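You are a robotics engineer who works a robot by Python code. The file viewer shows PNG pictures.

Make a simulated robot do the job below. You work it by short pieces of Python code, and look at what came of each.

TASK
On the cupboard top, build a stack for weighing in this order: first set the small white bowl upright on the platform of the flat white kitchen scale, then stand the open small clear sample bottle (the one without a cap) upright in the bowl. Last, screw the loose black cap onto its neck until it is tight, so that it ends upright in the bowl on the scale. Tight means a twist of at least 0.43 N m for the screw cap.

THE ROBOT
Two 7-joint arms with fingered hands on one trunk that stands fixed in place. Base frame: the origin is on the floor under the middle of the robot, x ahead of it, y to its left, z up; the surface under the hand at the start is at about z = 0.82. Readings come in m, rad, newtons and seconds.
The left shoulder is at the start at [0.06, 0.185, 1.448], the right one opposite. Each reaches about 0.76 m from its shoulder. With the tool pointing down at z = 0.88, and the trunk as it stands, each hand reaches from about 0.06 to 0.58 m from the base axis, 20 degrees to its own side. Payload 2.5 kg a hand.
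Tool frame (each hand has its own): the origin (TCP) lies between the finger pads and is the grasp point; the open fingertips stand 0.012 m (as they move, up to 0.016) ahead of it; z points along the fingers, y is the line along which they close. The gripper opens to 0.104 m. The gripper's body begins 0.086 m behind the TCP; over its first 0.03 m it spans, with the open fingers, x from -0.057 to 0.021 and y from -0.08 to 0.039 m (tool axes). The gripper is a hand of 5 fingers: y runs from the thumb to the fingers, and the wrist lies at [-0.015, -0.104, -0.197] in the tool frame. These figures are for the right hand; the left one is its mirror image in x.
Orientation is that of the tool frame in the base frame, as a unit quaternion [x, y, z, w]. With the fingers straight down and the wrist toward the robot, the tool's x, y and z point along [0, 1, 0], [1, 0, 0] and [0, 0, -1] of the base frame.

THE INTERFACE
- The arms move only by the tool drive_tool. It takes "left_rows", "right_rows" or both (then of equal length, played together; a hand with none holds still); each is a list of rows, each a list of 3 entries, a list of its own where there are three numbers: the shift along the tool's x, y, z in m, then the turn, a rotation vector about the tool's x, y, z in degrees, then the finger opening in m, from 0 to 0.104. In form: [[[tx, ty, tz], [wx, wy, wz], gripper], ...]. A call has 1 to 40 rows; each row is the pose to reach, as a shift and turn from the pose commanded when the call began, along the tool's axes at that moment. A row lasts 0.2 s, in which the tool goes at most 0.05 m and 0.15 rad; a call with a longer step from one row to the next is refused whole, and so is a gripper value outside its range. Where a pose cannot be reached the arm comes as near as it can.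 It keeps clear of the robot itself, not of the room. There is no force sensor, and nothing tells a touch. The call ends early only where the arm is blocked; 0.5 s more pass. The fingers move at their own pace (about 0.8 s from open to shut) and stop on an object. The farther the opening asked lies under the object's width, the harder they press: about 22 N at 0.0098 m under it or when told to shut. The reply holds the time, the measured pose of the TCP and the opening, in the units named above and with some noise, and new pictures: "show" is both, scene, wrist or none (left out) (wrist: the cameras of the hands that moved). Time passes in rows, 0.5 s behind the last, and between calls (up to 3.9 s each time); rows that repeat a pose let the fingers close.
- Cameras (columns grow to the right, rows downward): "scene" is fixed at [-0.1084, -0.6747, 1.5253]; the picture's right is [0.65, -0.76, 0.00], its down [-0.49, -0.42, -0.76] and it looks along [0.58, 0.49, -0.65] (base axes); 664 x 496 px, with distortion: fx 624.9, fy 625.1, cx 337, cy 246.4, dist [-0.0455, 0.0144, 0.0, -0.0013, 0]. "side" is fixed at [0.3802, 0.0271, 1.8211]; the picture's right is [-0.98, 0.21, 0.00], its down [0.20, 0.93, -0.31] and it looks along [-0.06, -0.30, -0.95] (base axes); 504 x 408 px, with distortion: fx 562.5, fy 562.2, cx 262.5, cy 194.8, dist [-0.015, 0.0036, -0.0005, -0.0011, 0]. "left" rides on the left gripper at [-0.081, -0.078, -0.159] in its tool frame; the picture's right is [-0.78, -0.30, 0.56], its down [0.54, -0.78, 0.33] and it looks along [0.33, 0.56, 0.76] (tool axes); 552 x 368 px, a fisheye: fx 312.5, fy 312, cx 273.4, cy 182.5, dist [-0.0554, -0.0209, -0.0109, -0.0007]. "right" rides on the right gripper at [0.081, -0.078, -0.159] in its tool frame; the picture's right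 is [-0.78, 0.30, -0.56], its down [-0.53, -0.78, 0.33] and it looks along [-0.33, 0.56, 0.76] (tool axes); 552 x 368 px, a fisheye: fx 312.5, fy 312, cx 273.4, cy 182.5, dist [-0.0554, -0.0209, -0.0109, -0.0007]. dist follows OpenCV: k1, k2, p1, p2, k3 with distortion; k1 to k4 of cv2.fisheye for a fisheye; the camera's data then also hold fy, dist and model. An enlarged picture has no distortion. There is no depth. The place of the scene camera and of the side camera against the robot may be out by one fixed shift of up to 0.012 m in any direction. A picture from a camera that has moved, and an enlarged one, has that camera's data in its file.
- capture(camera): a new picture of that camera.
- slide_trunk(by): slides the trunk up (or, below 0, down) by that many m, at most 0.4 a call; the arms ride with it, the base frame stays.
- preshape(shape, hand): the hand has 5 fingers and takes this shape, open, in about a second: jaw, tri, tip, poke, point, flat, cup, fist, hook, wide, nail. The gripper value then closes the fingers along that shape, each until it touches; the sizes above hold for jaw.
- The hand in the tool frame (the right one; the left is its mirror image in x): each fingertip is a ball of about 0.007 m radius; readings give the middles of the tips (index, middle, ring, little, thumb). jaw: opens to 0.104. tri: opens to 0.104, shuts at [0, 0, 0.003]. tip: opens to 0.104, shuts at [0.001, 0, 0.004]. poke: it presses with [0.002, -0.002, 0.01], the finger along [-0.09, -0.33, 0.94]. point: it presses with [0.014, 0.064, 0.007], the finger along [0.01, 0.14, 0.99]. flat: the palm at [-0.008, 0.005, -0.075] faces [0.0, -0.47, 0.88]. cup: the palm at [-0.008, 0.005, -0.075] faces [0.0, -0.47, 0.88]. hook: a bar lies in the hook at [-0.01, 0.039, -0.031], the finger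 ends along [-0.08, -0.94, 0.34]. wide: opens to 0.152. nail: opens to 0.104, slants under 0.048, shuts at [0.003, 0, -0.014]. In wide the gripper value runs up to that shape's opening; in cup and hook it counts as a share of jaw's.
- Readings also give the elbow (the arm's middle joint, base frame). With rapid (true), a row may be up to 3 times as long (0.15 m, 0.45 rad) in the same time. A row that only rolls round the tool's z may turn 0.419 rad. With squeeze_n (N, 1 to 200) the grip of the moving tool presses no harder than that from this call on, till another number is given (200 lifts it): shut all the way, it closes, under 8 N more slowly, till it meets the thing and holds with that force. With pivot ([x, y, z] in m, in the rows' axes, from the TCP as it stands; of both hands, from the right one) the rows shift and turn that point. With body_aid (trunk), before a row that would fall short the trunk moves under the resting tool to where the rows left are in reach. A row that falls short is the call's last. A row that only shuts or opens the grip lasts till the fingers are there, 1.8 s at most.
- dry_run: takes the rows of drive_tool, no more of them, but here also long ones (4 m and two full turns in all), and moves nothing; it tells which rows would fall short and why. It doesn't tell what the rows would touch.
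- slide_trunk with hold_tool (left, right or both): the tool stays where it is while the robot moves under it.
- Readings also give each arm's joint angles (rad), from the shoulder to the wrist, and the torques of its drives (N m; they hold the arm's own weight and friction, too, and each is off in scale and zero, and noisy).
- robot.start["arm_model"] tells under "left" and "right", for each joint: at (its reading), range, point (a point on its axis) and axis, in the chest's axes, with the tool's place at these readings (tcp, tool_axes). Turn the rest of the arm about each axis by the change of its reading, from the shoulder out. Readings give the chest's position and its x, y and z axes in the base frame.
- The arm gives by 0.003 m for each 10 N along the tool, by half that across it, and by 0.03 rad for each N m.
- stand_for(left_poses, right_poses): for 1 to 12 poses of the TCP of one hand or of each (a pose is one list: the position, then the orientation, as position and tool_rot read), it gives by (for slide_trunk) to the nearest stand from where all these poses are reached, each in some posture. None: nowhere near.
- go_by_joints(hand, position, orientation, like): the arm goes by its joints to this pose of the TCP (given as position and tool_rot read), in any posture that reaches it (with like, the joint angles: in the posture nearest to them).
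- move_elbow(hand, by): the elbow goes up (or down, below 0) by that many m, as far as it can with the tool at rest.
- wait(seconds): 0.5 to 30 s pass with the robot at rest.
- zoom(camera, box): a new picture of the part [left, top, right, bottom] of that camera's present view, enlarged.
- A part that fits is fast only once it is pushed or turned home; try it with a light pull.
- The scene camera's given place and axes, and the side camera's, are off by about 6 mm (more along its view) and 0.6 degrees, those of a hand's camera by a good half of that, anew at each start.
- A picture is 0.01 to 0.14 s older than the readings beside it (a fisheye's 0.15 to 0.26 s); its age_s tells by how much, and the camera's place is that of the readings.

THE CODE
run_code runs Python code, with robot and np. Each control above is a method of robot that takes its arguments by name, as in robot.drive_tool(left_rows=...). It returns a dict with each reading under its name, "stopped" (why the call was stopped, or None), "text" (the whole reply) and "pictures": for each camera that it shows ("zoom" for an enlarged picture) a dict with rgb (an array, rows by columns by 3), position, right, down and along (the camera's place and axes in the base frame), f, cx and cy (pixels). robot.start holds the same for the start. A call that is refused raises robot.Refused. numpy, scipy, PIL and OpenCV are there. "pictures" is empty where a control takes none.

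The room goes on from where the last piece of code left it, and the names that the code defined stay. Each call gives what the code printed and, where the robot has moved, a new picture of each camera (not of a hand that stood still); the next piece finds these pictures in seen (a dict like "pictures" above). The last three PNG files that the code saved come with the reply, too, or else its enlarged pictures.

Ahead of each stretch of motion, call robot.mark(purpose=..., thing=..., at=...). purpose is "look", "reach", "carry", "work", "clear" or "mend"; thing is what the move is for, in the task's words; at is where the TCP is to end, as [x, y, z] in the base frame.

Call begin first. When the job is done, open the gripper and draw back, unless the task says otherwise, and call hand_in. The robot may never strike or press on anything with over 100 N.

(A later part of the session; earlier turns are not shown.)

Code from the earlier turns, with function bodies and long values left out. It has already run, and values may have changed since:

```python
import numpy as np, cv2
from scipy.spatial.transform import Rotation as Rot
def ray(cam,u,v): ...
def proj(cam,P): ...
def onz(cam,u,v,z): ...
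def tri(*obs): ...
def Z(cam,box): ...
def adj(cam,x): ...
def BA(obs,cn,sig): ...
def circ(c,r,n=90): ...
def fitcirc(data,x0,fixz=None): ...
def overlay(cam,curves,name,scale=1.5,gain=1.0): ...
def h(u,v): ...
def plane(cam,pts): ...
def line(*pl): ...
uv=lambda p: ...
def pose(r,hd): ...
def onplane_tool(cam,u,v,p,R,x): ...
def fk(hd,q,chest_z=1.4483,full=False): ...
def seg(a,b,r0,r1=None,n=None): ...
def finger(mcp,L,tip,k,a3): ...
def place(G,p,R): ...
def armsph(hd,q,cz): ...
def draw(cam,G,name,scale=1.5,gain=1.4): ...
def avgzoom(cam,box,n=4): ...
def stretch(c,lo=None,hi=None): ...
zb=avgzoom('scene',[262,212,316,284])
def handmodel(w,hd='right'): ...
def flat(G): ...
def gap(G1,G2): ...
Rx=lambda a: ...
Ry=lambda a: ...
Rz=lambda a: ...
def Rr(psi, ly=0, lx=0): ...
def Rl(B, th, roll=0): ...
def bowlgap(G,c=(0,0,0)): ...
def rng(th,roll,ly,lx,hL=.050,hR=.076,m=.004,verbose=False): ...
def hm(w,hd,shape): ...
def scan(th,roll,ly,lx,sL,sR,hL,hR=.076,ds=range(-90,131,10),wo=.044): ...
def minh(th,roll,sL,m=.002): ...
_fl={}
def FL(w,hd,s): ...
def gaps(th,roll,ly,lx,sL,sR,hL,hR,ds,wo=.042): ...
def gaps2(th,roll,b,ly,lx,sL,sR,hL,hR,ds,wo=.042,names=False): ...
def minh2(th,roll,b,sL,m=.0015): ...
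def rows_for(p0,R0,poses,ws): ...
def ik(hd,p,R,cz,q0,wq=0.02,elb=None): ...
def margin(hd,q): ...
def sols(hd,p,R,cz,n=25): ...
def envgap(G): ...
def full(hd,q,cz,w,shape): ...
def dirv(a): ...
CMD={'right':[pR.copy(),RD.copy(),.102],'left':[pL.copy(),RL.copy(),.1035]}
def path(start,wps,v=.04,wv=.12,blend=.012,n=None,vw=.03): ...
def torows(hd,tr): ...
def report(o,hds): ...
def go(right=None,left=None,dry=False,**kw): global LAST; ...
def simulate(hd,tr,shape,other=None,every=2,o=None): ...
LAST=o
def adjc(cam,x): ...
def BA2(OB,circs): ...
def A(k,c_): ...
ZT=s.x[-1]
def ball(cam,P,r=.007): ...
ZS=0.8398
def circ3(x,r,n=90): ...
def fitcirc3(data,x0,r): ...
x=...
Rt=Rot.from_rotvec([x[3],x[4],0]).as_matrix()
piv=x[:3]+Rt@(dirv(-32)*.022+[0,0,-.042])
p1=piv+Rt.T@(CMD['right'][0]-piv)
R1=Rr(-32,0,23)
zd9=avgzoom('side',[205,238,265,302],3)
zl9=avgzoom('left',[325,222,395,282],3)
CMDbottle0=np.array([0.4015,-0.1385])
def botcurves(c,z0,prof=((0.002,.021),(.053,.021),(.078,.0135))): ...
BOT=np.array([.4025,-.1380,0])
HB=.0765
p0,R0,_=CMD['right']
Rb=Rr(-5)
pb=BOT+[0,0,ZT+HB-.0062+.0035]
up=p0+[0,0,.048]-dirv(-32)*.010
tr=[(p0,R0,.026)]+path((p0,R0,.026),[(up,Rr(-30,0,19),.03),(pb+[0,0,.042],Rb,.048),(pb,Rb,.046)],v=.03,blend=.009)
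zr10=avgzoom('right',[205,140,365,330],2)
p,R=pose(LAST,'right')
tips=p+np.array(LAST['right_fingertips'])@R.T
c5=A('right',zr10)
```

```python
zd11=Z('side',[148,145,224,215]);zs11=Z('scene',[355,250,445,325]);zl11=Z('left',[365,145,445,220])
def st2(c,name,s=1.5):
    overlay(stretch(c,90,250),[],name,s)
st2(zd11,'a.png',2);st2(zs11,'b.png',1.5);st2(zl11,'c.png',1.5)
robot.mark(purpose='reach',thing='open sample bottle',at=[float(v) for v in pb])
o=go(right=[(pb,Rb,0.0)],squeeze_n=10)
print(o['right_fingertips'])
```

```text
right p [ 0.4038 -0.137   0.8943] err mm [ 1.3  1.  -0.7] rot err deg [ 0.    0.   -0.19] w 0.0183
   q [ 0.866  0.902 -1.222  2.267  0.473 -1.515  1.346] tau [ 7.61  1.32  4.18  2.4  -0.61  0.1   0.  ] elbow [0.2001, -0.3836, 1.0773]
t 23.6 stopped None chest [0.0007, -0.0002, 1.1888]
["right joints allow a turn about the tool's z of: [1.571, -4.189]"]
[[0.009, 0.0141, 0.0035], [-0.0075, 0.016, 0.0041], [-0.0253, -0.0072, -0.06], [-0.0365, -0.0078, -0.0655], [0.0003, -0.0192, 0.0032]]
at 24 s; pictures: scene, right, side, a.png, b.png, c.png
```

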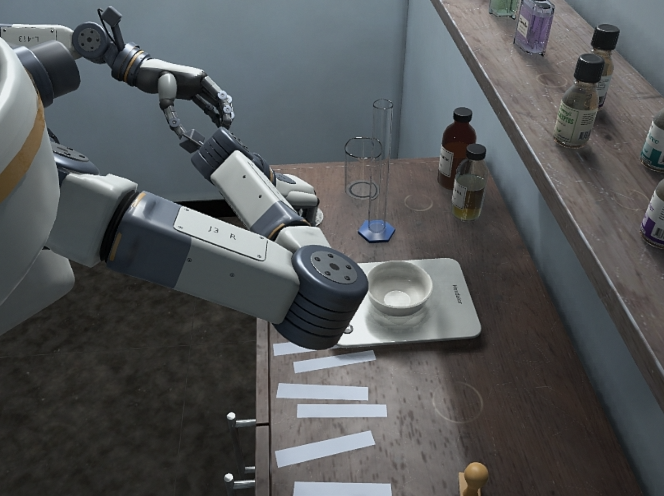

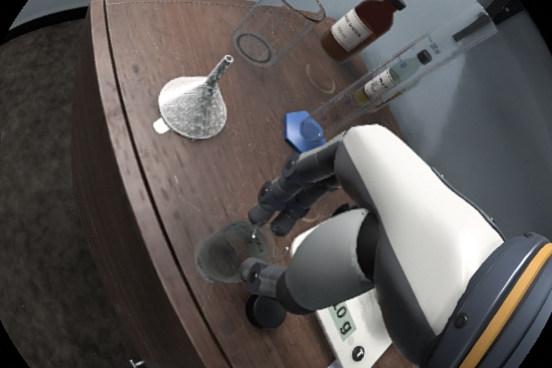

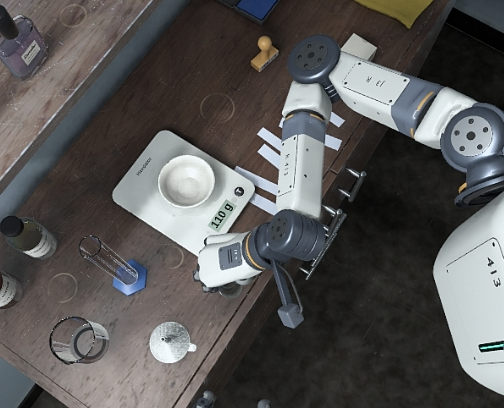

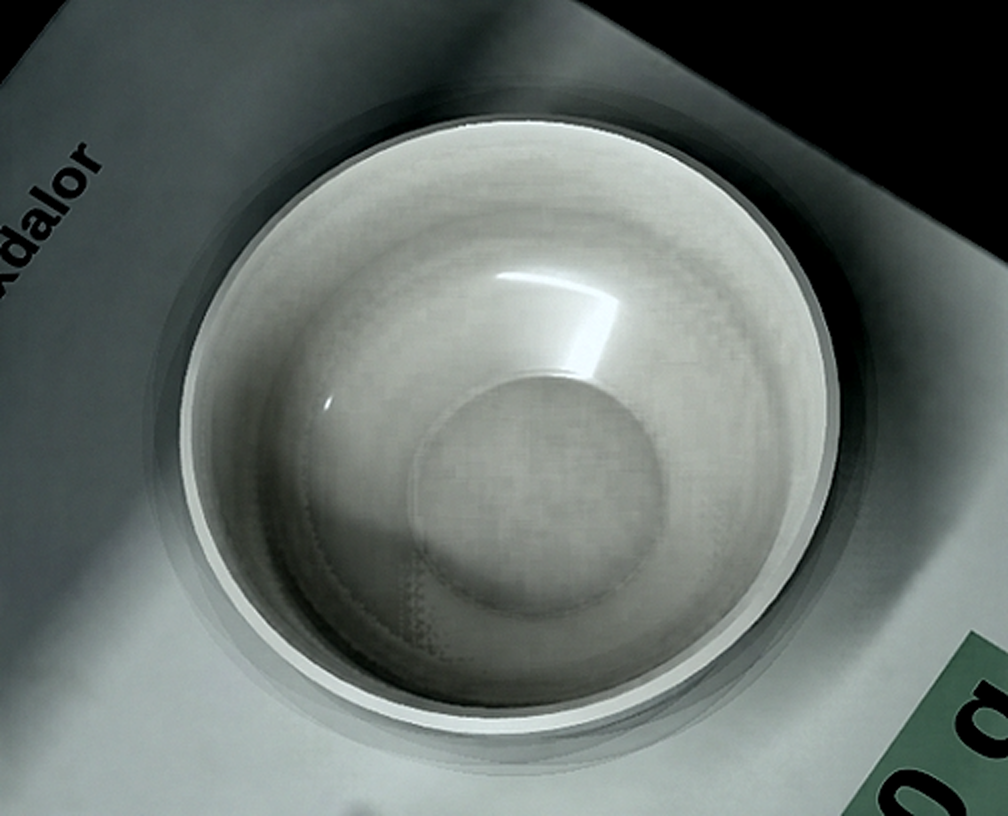

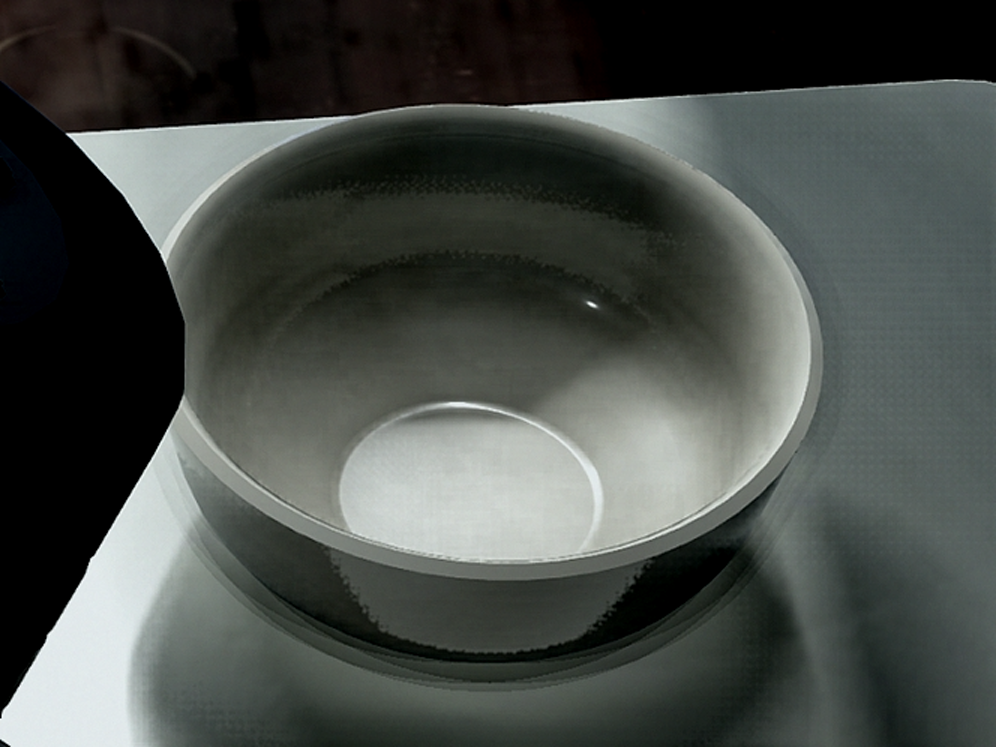

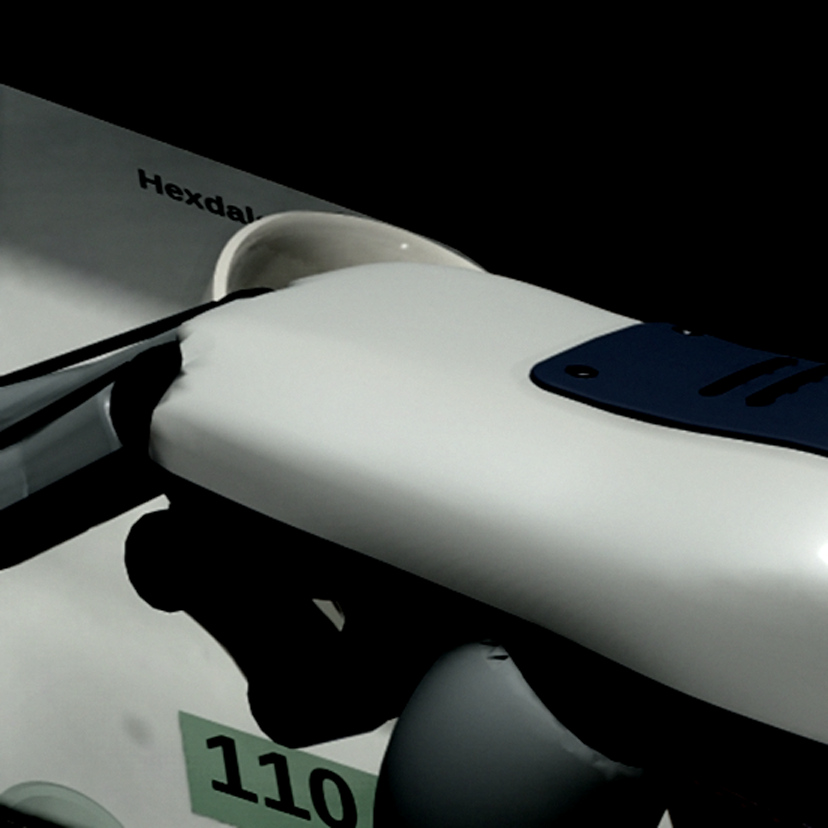

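```python
def hs(pts,s):return [((u+.5)/s-.5,(v+.5)/s-.5) for u,v in pts]
rim2,e=fitcirc([(A('side',zd11),hs([(180,430),(215,290),(330,165),(520,114),(700,160),(810,280),(840,410),(800,565),(680,685),(490,735),(320,690),(215,570)],2)),
 (A('scene',zs11),hs([(165,250),(250,160),(450,104),(650,140),(780,245),(823,350),(780,478),(650,558),(500,581),(330,548),(220,480)],1.5))],[.445,-.33,.88,.05])
fl2,e2=fitcirc([(A('side',zd11),hs([(414,497),(450,412),(545,374),(630,410),(666,492),(630,582),(540,618),(450,583)],2)),(A('scene',zs11),hs([(338,495),(375,430),(460,402),(555,432),(603,498),(590,548)],1.5))],[.445,-.33,.85,.02])
print(rim2,e,fl2,e2,uv(rim2[:3]))
zr12=avgzoom('right',[205,170,335,300],2)
p,R=pose(LAST,'right');tips=p+np.array(LAST['right_fingertips'])@R.T
c5=A('right',zr12)
overlay(stretch(c5,20,170),botcurves(BOT,ZT,((.002,.0207),(.052,.0207),(HB,.0135)))+[ball(c5,tips[i]) for i in(0,1,4)],'a.png',2)
zl12=avgzoom('left',[325,215,395,285],2)
overlay(stretch(A('left1',zl12),10,200),botcurves(BOT,ZT,((.002,.0207),(.052,.0207),(HB,.0135)))+[ball(A('left1',zl12),tips[i]) for i in(0,1,4)],'b.png',2)
```

```text
[ 0.4409 -0.328   0.8809  0.0499] 0.0003522158399129644 [ 0.4409 -0.3277  0.846   0.0199] 0.0003002049072534693 [0.0816 0.5434 0.8809]
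at 24 s; pictures: a.png, b.png
```

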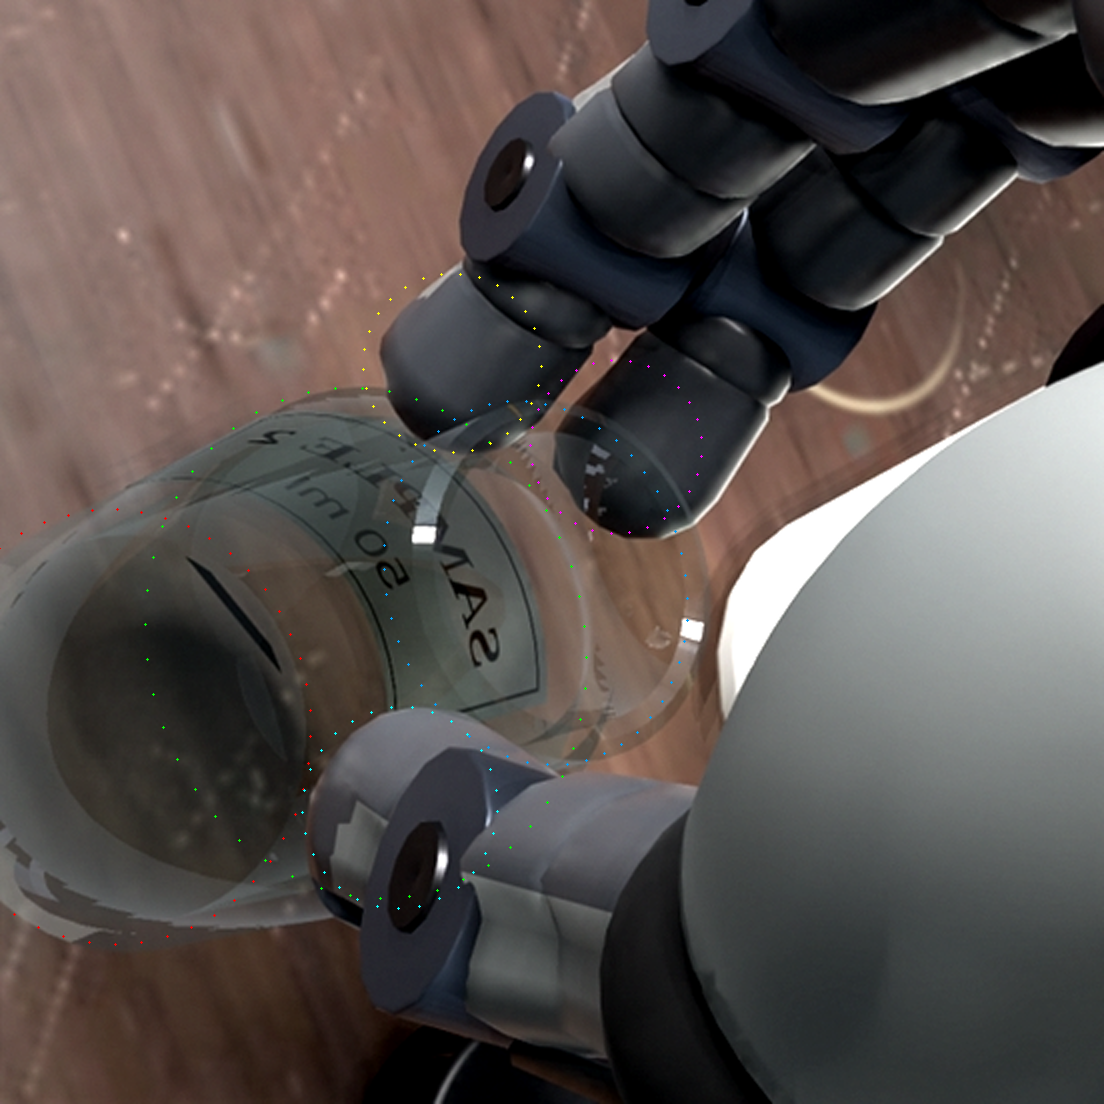

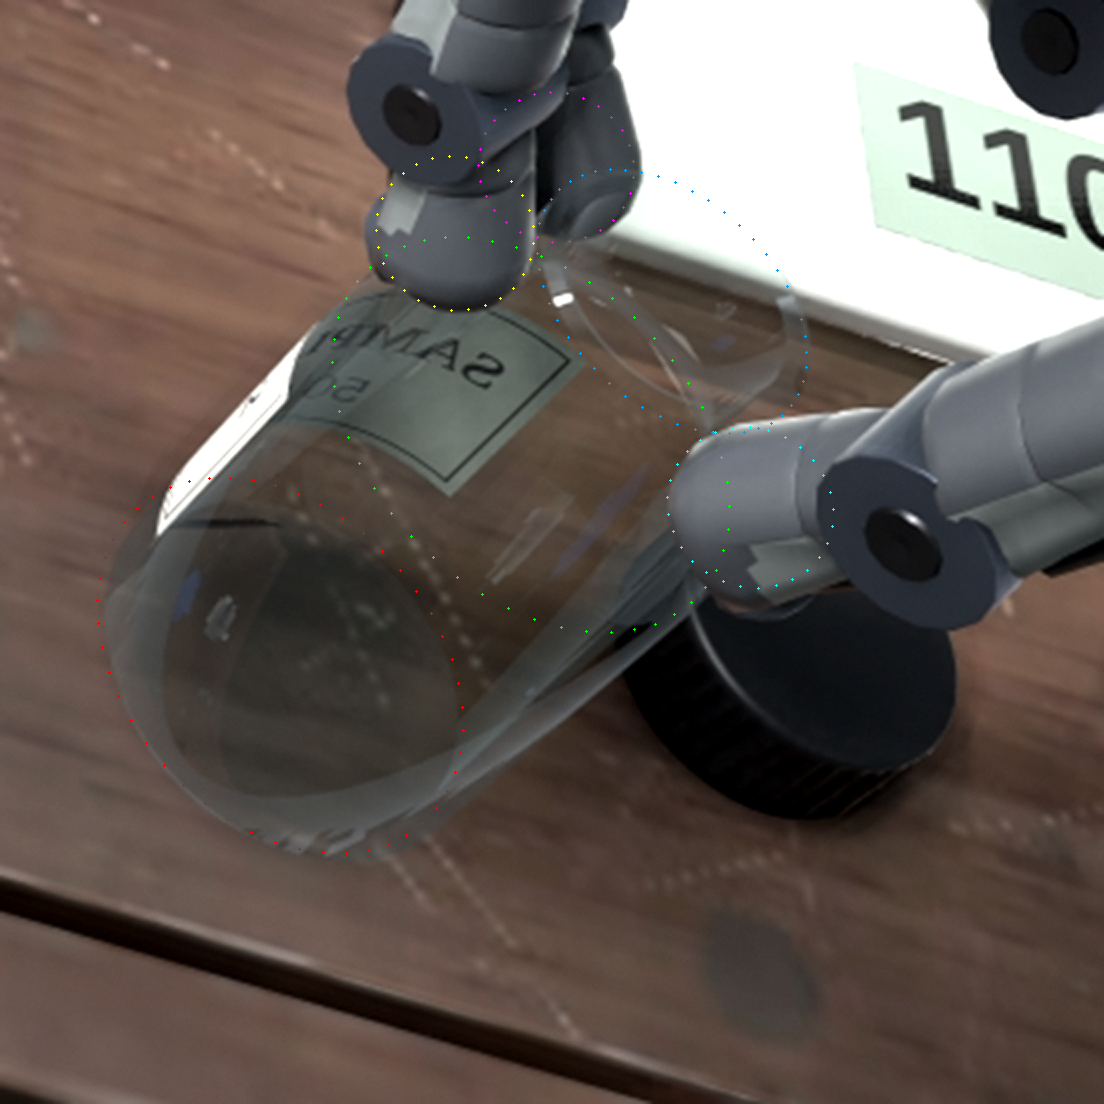

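```python
BW=np.array([.4409,-.3279,0]);ZF=.846
Rb2=Rr(-10);pin=BW+[0,0,pb[2]+ZF-ZT]
robot.mark(purpose='carry',thing='open sample bottle',at=[float(v) for v in pin])
tr=path(CMD['right'],[(pb+[0,-.004,.082],Rb,0),(pin+[0,0,.06],Rb2,0),(pin+[0,0,.007],Rb2,0)],v=.026,blend=.011)
print(np.array([t[0]-[0,0,pb[2]-ZT] for t in tr]))
o=go(right=tr)
print(o['right_fingertips'])
zr13=avgzoom('right',[170,150,340,320],2);zl13=avgzoom('left',[365,140,455,230],2)
p,R=pose(LAST,'right')
cv_=botcurves(BW,ZF+.007,((.002,.0207),(.052,.0207),(HB,.0135)))+[circ(rim2,rim2[3]),circ(fl2,fl2[3])]
overlay(A('right',zr13),cv_,'a.png',2);overlay(A('left1',zl13),cv_,'b.png',2)
```

```text
[[ 0.4025 -0.1382  0.8251]
 [ 0.4025 -0.1387  0.8354]
 [ 0.4025 -0.1395  0.8522]
 [ 0.4025 -0.1406  0.8751]
 [ 0.403  -0.1443  0.8967]
 [ 0.4066 -0.162   0.9034]
 [ 0.4115 -0.1856  0.9039]
 [ 0.4164 -0.2093  0.9042]
 [ 0.4213 -0.2331  0.9046]
 [ 0.4262 -0.2568  0.9049]
 [ 0.4311 -0.2805  0.9053]
 [ 0.436  -0.3042  0.9056]
 [ 0.44   -0.3236  0.9015]
 [ 0.4409 -0.3278  0.8831]
 [ 0.4409 -0.3279  0.8667]
 [ 0.4409 -0.3279  0.8566]
 [ 0.4409 -0.3279  0.853 ]]
right p [ 0.4426 -0.3285  0.9257] err mm [ 1.7 -0.6 -1.1] rot err deg [ 0.    0.   -0.07] w 0.0182
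   q [ 0.826  1.415 -1.012  2.016  0.89  -1.016  0.93 ] tau [ 6.62  3.93  5.3   1.11 -0.51  0.45  0.01] elbow [0.112, -0.4503, 1.1561]
t 27.5 stopped None chest [-0.0007, 0.0005, 1.1879]
["right joints allow a turn about the tool's z of: [2.443, -3.316]"]
[[0.009, 0.0141, 0.0035], [-0.0075, 0.016, 0.0041], [-0.0252, -0.0044, -0.0665], [-0.0372, -0.0052, -0.0696], [0.0003, -0.0192, 0.0032]]
at 28 s; pictures: scene, right, side, a.png, b.png
```

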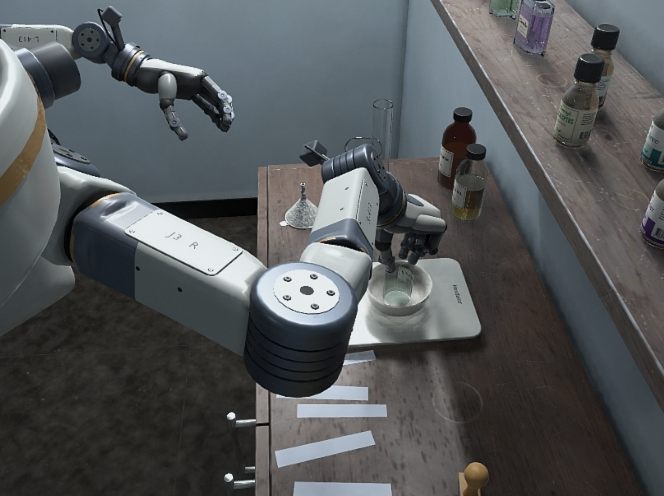

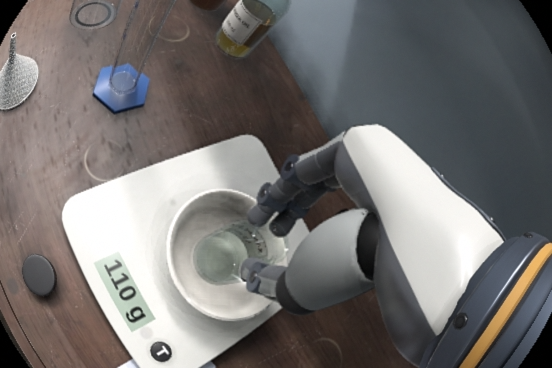

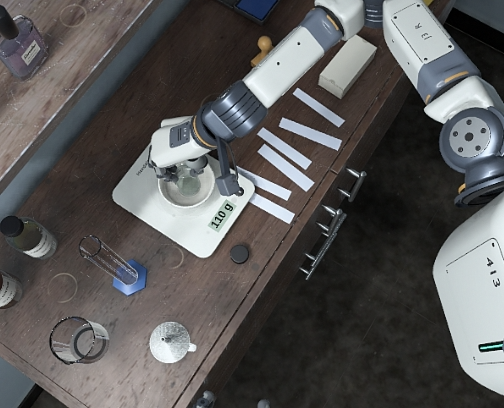

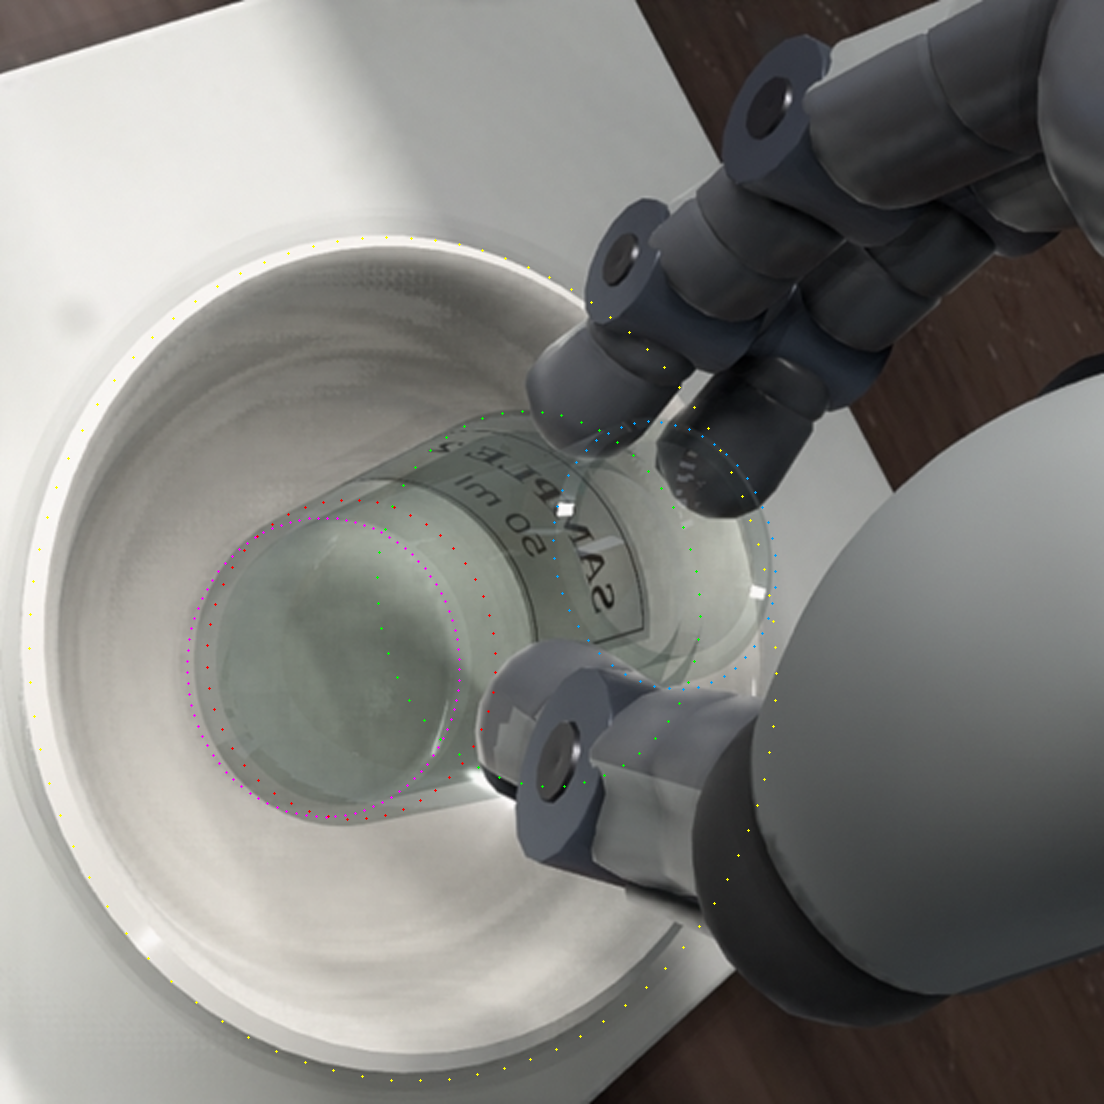

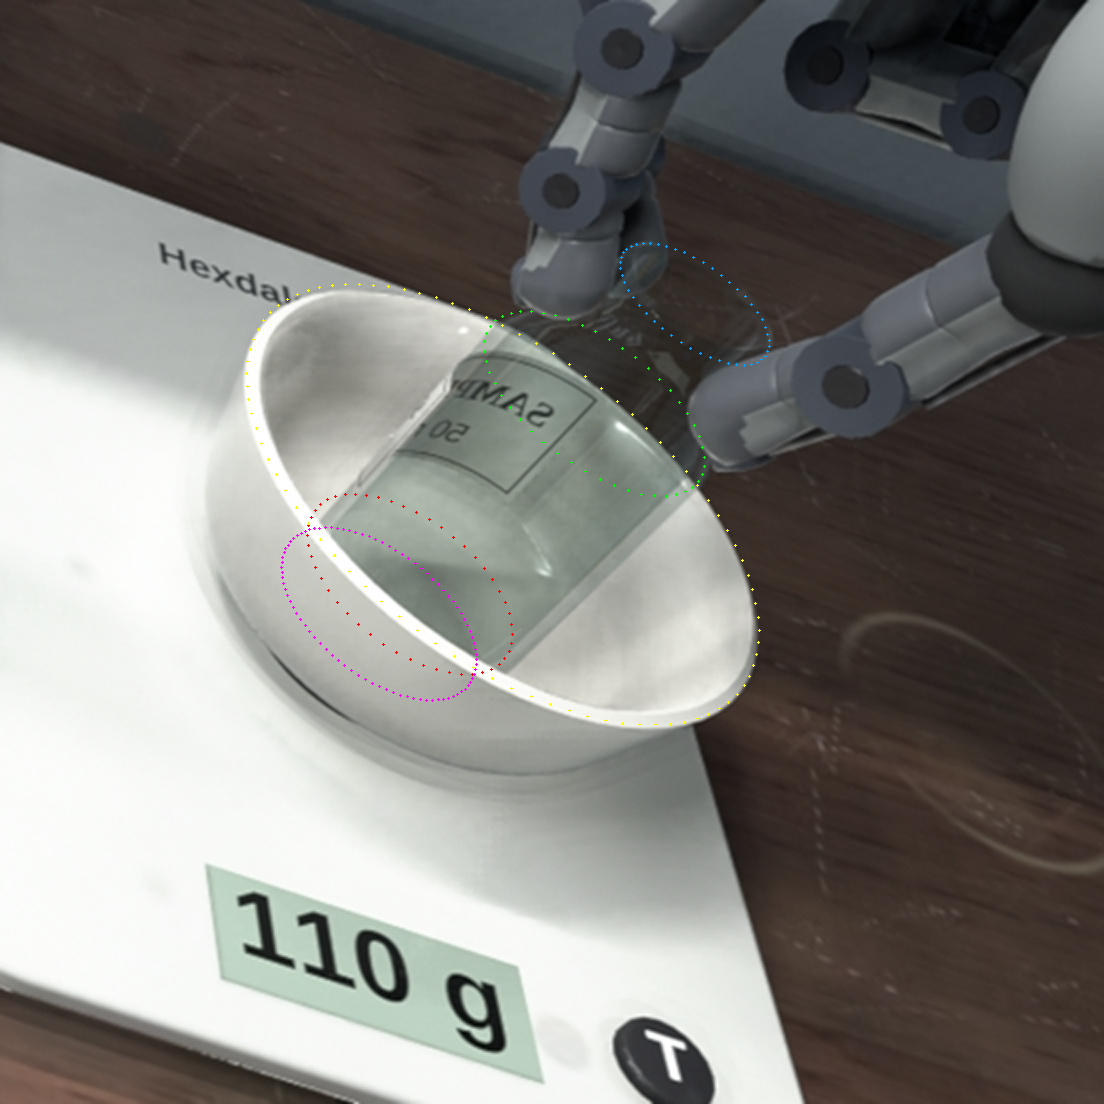

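```python
pin2=pin+[0,-.0008,0]
o=go(right=path(CMD['right'],[(pin2,Rb2,0)],n=3))
zr14=avgzoom('right',[80,170,300,368],1)
```

```text
right p [ 0.4429 -0.3273  0.9196] err mm [ 2.   1.4 -0.2] rot err deg [ 0.16 -0.01  0.02] w 0.0184
   q [ 0.812  1.412 -1.019  2.011  0.873 -0.998  0.939] tau [ 6.31  3.71  4.69  0.89 -0.49  0.28  0.03] elbow [0.1093, -0.45, 1.1576]
t 28.4 stopped None chest [-0.0008, 0.0006, 1.1879]
["right joints allow a turn about the tool's z of: [2.443, -3.316]"]
at 28 s; pictures: scene, right, side, 076_zoom.png
```

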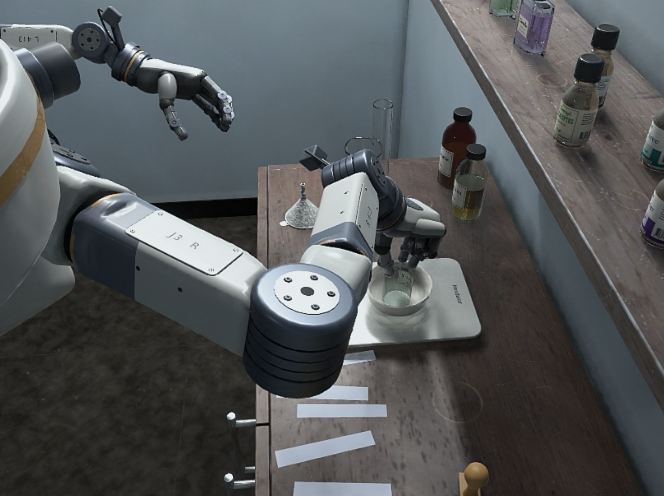

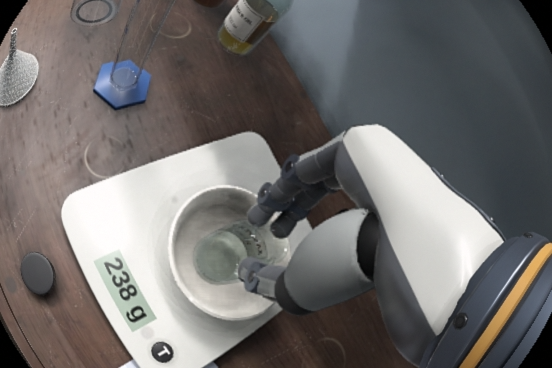

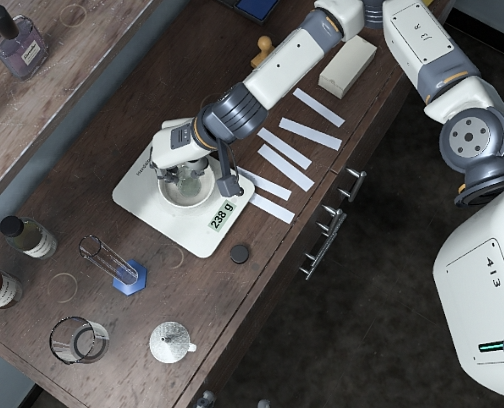

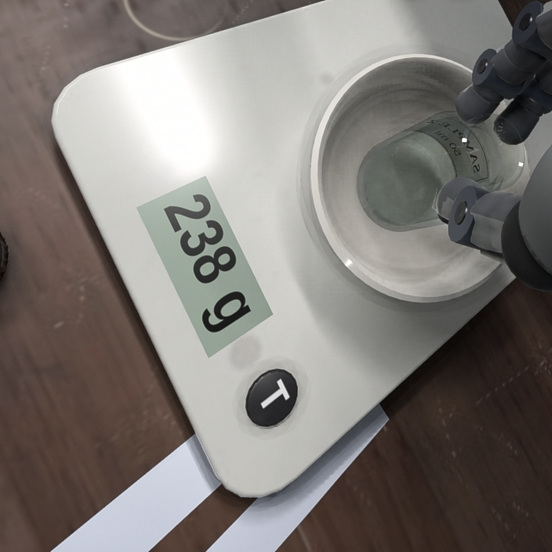

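```python
robot.mark(purpose='reach',thing='open sample bottle',at=[0.443,-0.323,0.893])
o=robot.preshape(shape='tip',hand='left');LAST=o
print(o['left_fingertips'],o['left_gripper_width'],o['left_shape'],o['right_shape'],o['right_gripper_width'])
CMD['left'][2]=.1035
zsL=Z('scene',[110,40,260,160]);zlL=Z('left',[150,100,350,340]);zlR=Z('left',[385,110,495,220])
pL,RL=pose(o,'left')
draw(A('scene',zsL),place(hm(.102,'left','tip'),pL,RL),'a.png',1.5,1.5)
draw(A('left1',zlL),{k:v for k,v in place(hm(.102,'left','tip'),pL,RL).items() if k in('idx','mid','thumb')},'b.png',1.5,1.3)
p,R=pose(o,'right')
draw(A('left1',zlR),{k:v for k,v in place(hm(.02,'right','tri'),p,R).items() if k in('idx','mid','thumb','curl')},'c.png',2,1.3)
```

```text
[[-0.0002, 0.0535, 0.0044], [0.0094, -0.0033, -0.0452], [0.0246, -0.0062, -0.0496], [0.0363, -0.0097, -0.0556], [0.0007, -0.0596, 0.0026]] 0.1 tip tri 0.0188
at 29 s; pictures: scene, left, side, a.png, b.png, c.png
```

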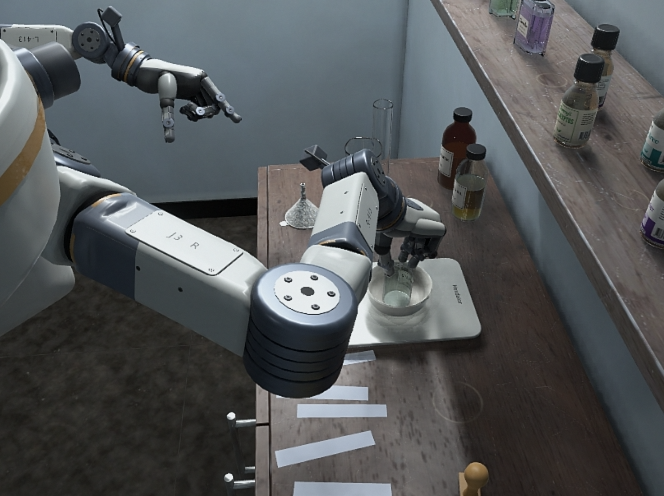

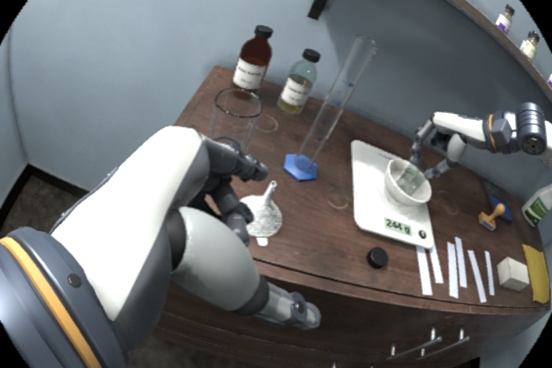

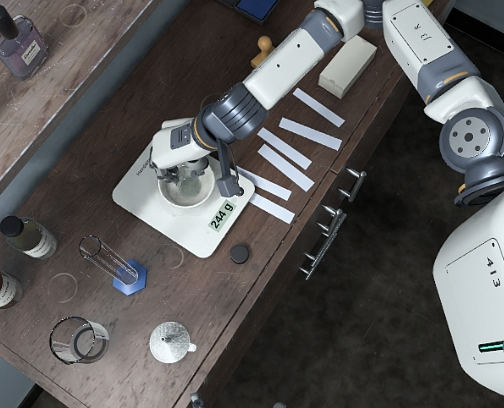

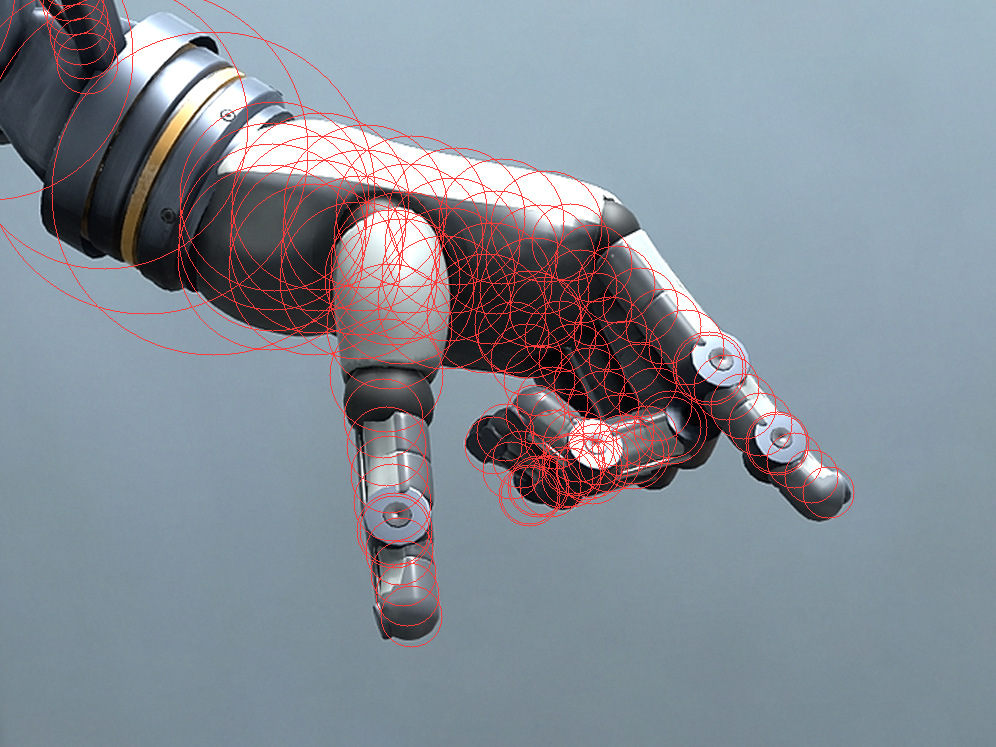

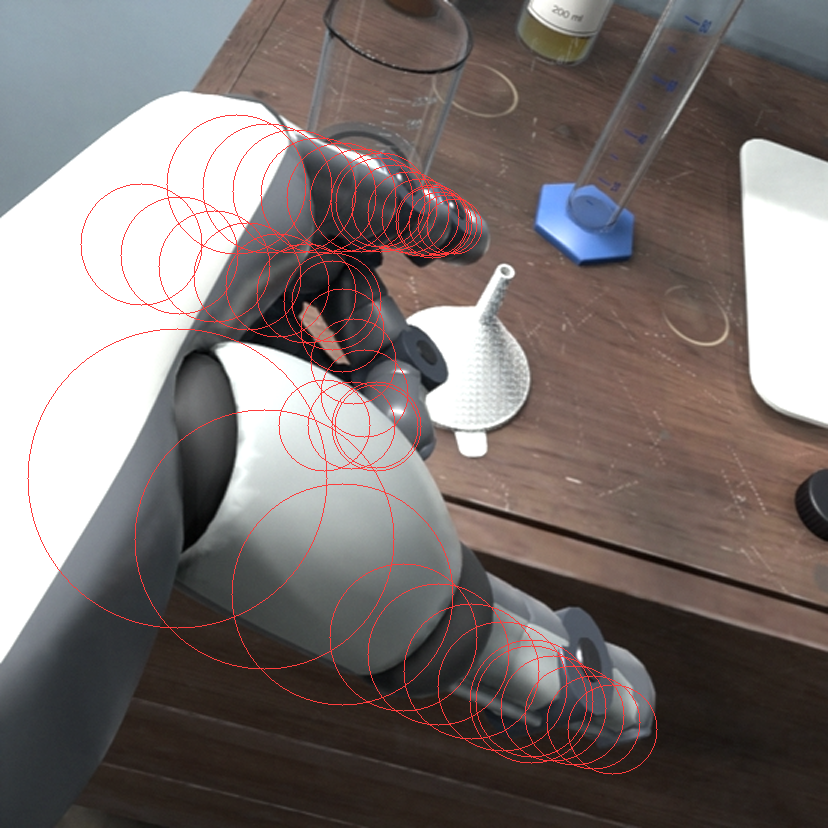

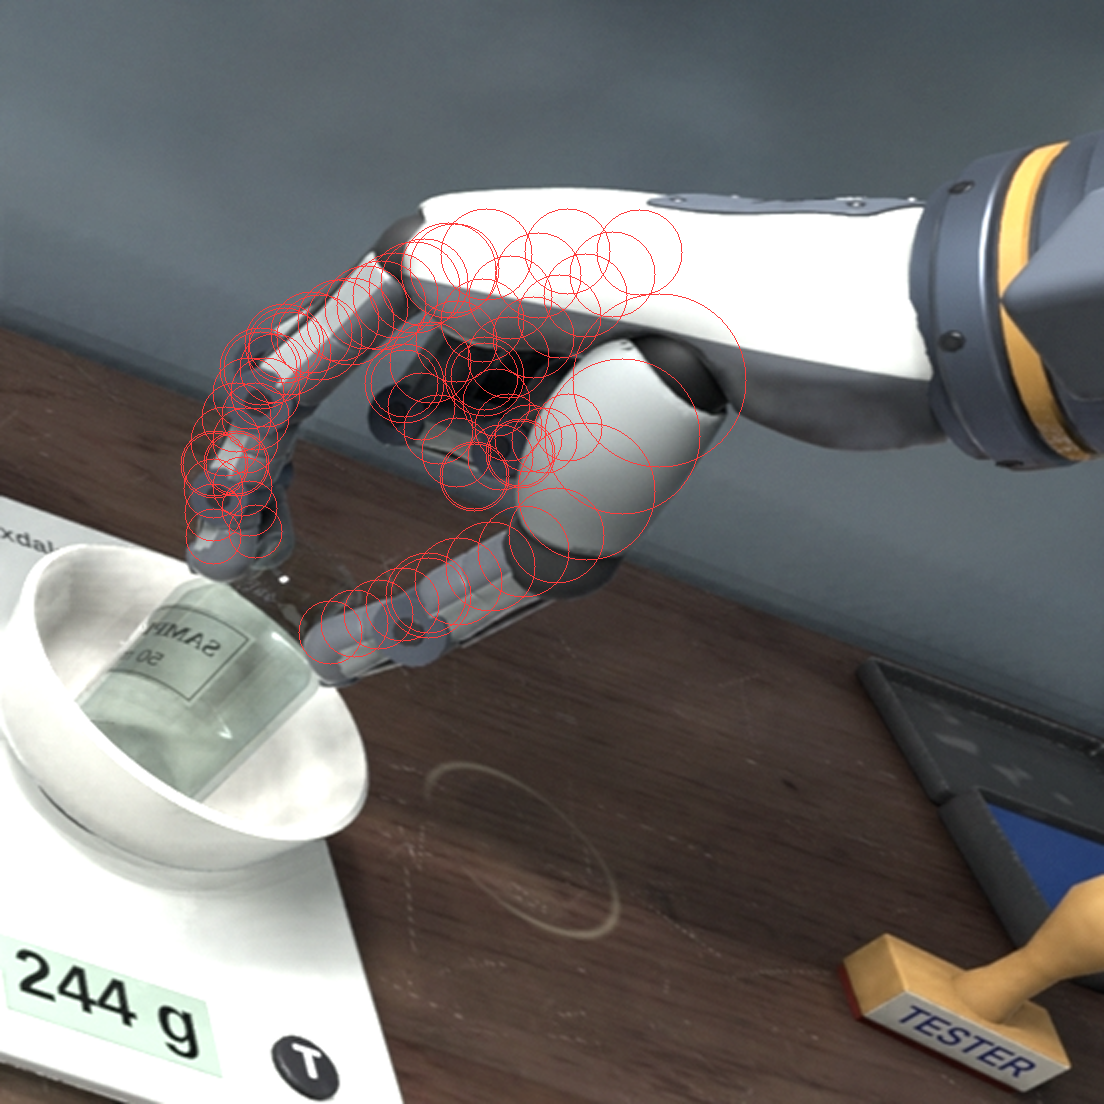

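```python
def fing(F,r=(.0085,.0075,.007),hub=.0066,hw=.0035):
    parts=[seg(F[0],F[1],r[0]+.001,r[0]-.0005),seg(F[1],F[2],r[1]),seg(F[2],F[3],r[2])]
    for J in F[1:3]:parts.append([np.r_[J+[s*hw,0,0],hub] for s in(-1,1)])
    return np.vstack(parts)
_h3={}
def hm(w,hd,shape):
    key=(round(w,4),hd,shape)
    if key in _h3:return _h3[key]
    G=dict(handmodel(w,'right'));y=w/2+.0072
    G['idx']=fing(finger([.012,.021,-.079],[.048,.026,.0165],np.array([.009 if shape=='tri' else .0005,y,.004]),1.0,.1))
    if shape=='tri':G['mid']=fing(finger([-.011,.024,-.079],[.050,.032,.0165],np.array([-.0085,y,.004]),1.0,.1))
    else:G['mid']=fing([np.array(a) for a in([-.011,.024,-.079],[-.011,.028,-.034],[-.010,.003,-.030],[-.0094,-.003,-.045])])
    s=(0.06-y)
    T=[np.array([0.002,-.028,-.090]),np.array([0.001,-.046+s*.15,-.051]),np.array([0,-.056+s*.62,-.020]),np.array([0,-y,.0028])]
    G['thumb']=np.vstack([seg(T[0],T[0]*.3+T[1]*.7,.016,.014),[np.r_[T[1],.011]],seg(T[1],T[2],.0085),seg(T[2],T[3],.008,.0078),[np.r_[T[2]+[s_*.004,0,0],.0075] for s_ in(-1,1)]])
    G['curl']=np.vstack([fing([np.array(a) for a in([-.030,.018,-.084],[-.030,.024,-.038],[-.027,-.002,-.035],[-.025,-.007,-.051])]),fing([np.array(a) for a in([-.047,.012,-.088],[-.046,.017,-.046],[-.041,-.003,-.041],[-.037,-.009,-.055])])])
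    G['wrist']=np.vstack([seg([-.015,-.058,-.134],[-.015,-.068,-.149],.038,n=2),seg([-.015,-.075,-.159],[-.015,-.116,-.213],.038)])
    if hd=='left':
        for k in G:G[k]=G[k]*[-1,1,1,1]
    _h3[key]=G;return G
_fl.clear()
ds=np.arange(-120,51,10)
print('                  ',' '.join('%4d'%d for d in ds))
for th,roll,b in[(30,0,.006),(33,0,.004),(33,0,.006),(33,8,.006),(36,0,.004),(36,0,.006),(36,8,.006),(40,0,.005),(44,0,.005)]:
    hL=minh2(th,roll,b,'tip')
    for ly in(0,6,12):
        g=np.minimum(gaps2(th,roll,b,ly,0,'tip','tri',hL,.0745,ds,wo=.039),99)
        print('%2d %2d %.3f %.3f %2d'%(th,roll,b,hL,ly),' '.join('%4.0f'%v for v in g))
```

```text
-120 -110 -100  -90  -80  -70  -60  -50  -40  -30  -20  -10    0   10   20   30   40   50
30  0 0.006 0.052  0    6    3    2    2    3    6    8    6    3    3    4   -0    1    2    1    1   -2   -4
30  0 0.006 0.052  6    6    3    2    2    3    3    9    6    3    3    4    2    2    3    2    0   -2   -4
30  0 0.006 0.052 12    6    3    2   -6   -6    1    9    6    3    3    4    3    2    3    1   -1   -3   -5
33  0 0.004 0.050  0    5    3    1    1    3    2   -1    2    4    2    3   -4   -5    0   -0   -1   -4   -5
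33  0 0.004 0.050  6    5    3    1    1   -4   -7   -2    7    4    2    3    3    3    2    1   -0   -4   -6
33  0 0.004 0.050 12    5    2   -2  -12  -15   -9    3    7    4    2    3    3    3    3    1    0   -4   -6
33  0 0.006 0.049  0    7    4    3    3    4    3    1    4    5    4    4   -3   -3    2    1    1   -2   -4
33  0 0.006 0.049  6    7    4    3    3   -3   -5    0    7    5    4    4    4    4    4    2    2   -2   -5
33  0 0.006 0.049 12    7    4   -1  -11  -13   -7    5    7    5    4    4    5    5    4    3    2   -2   -5
33  8 0.006 0.049  0    3    4    2    2    4    7   11   10    8    4    0   -2   -1   -4   -4   -3   -7   -8
33  8 0.006 0.049  6    3    4    2    2    4    7   11   10    8    4    1   -1   -0   -2   -3   -3   -7   -9
33  8 0.006 0.049 12    4    4    2    2    2    6   11   10    8    5    1   -0    0   -1   -2   -3   -7  -10
36  0 0.004 0.048  0    3    3    1    1    3   -3   -8   -6    1    3    3   -6  -13   -4   -2   -2   -5   -6
36  0 0.004 0.048  6    4    3    1    1   -9  -13  -10   -1    4    3    3   -2    3    1   -0   -1   -5   -7
36  0 0.004 0.048 12    4    3   -4  -15  -22  -18   -6    7    4    3    3    5    4    3    1   -1   -5   -7
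36  0 0.006 0.047  0    5    4    3    3    4   -2   -6   -4    3    4    5   -5  -11   -3    0   -0   -3   -4
36  0 0.006 0.047  6    6    4    3    2   -8  -12   -8    1    5    4    5   -1    5    3    2    1   -3   -5
36  0 0.006 0.047 12    6    4   -3  -15  -21  -16   -4    8    5    4    5    6    5    5    3    1   -3   -6
36  8 0.006 0.047  0    1    3    2    3    4    7   11   10    8    4    1   -0   -1   -4   -4   -4   -8  -10
36  8 0.006 0.047  6    2    4    2    3    4    5    6   10    8    5    2    0   -0   -3   -3   -4   -8  -10
36  8 0.006 0.047 12    2    4    2    2   -4   -2    7   10    9    5    2    1    0   -1   -3   -3   -8  -10
40  0 0.005 0.044  0    2    3    3    3    4   -5  -13  -15   -9    1    5   -4   -7   -7   -2   -3   -4   -6
40  0 0.005 0.044  6    3    4    3   -1  -11  -19  -20  -12    0    5    5   -2   -5    3   -1   -2   -5   -7
40  0 0.005 0.044 12    3    4   -7  -18  -27  -28  -17   -3    6    5    5    2    5    4    1   -1   -5   -7
44  0 0.005 0.041  0   -0    1    3    4    0   -9  -16  -22  -20  -11    1    0   -6   -5   -4   -4   -4   -8
44  0 0.005 0.041  6    0    2    4   -4  -14  -21  -27  -23  -12    2    6   -4   -6   -2   -2   -4   -5   -8
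44  0 0.005 0.041 12    1    3   -8  -20  -29  -36  -29  -15    0    6    5   -1    1    3   -1   -3   -6   -8
at 29 s; pictures: none, as the robot has not moved
```

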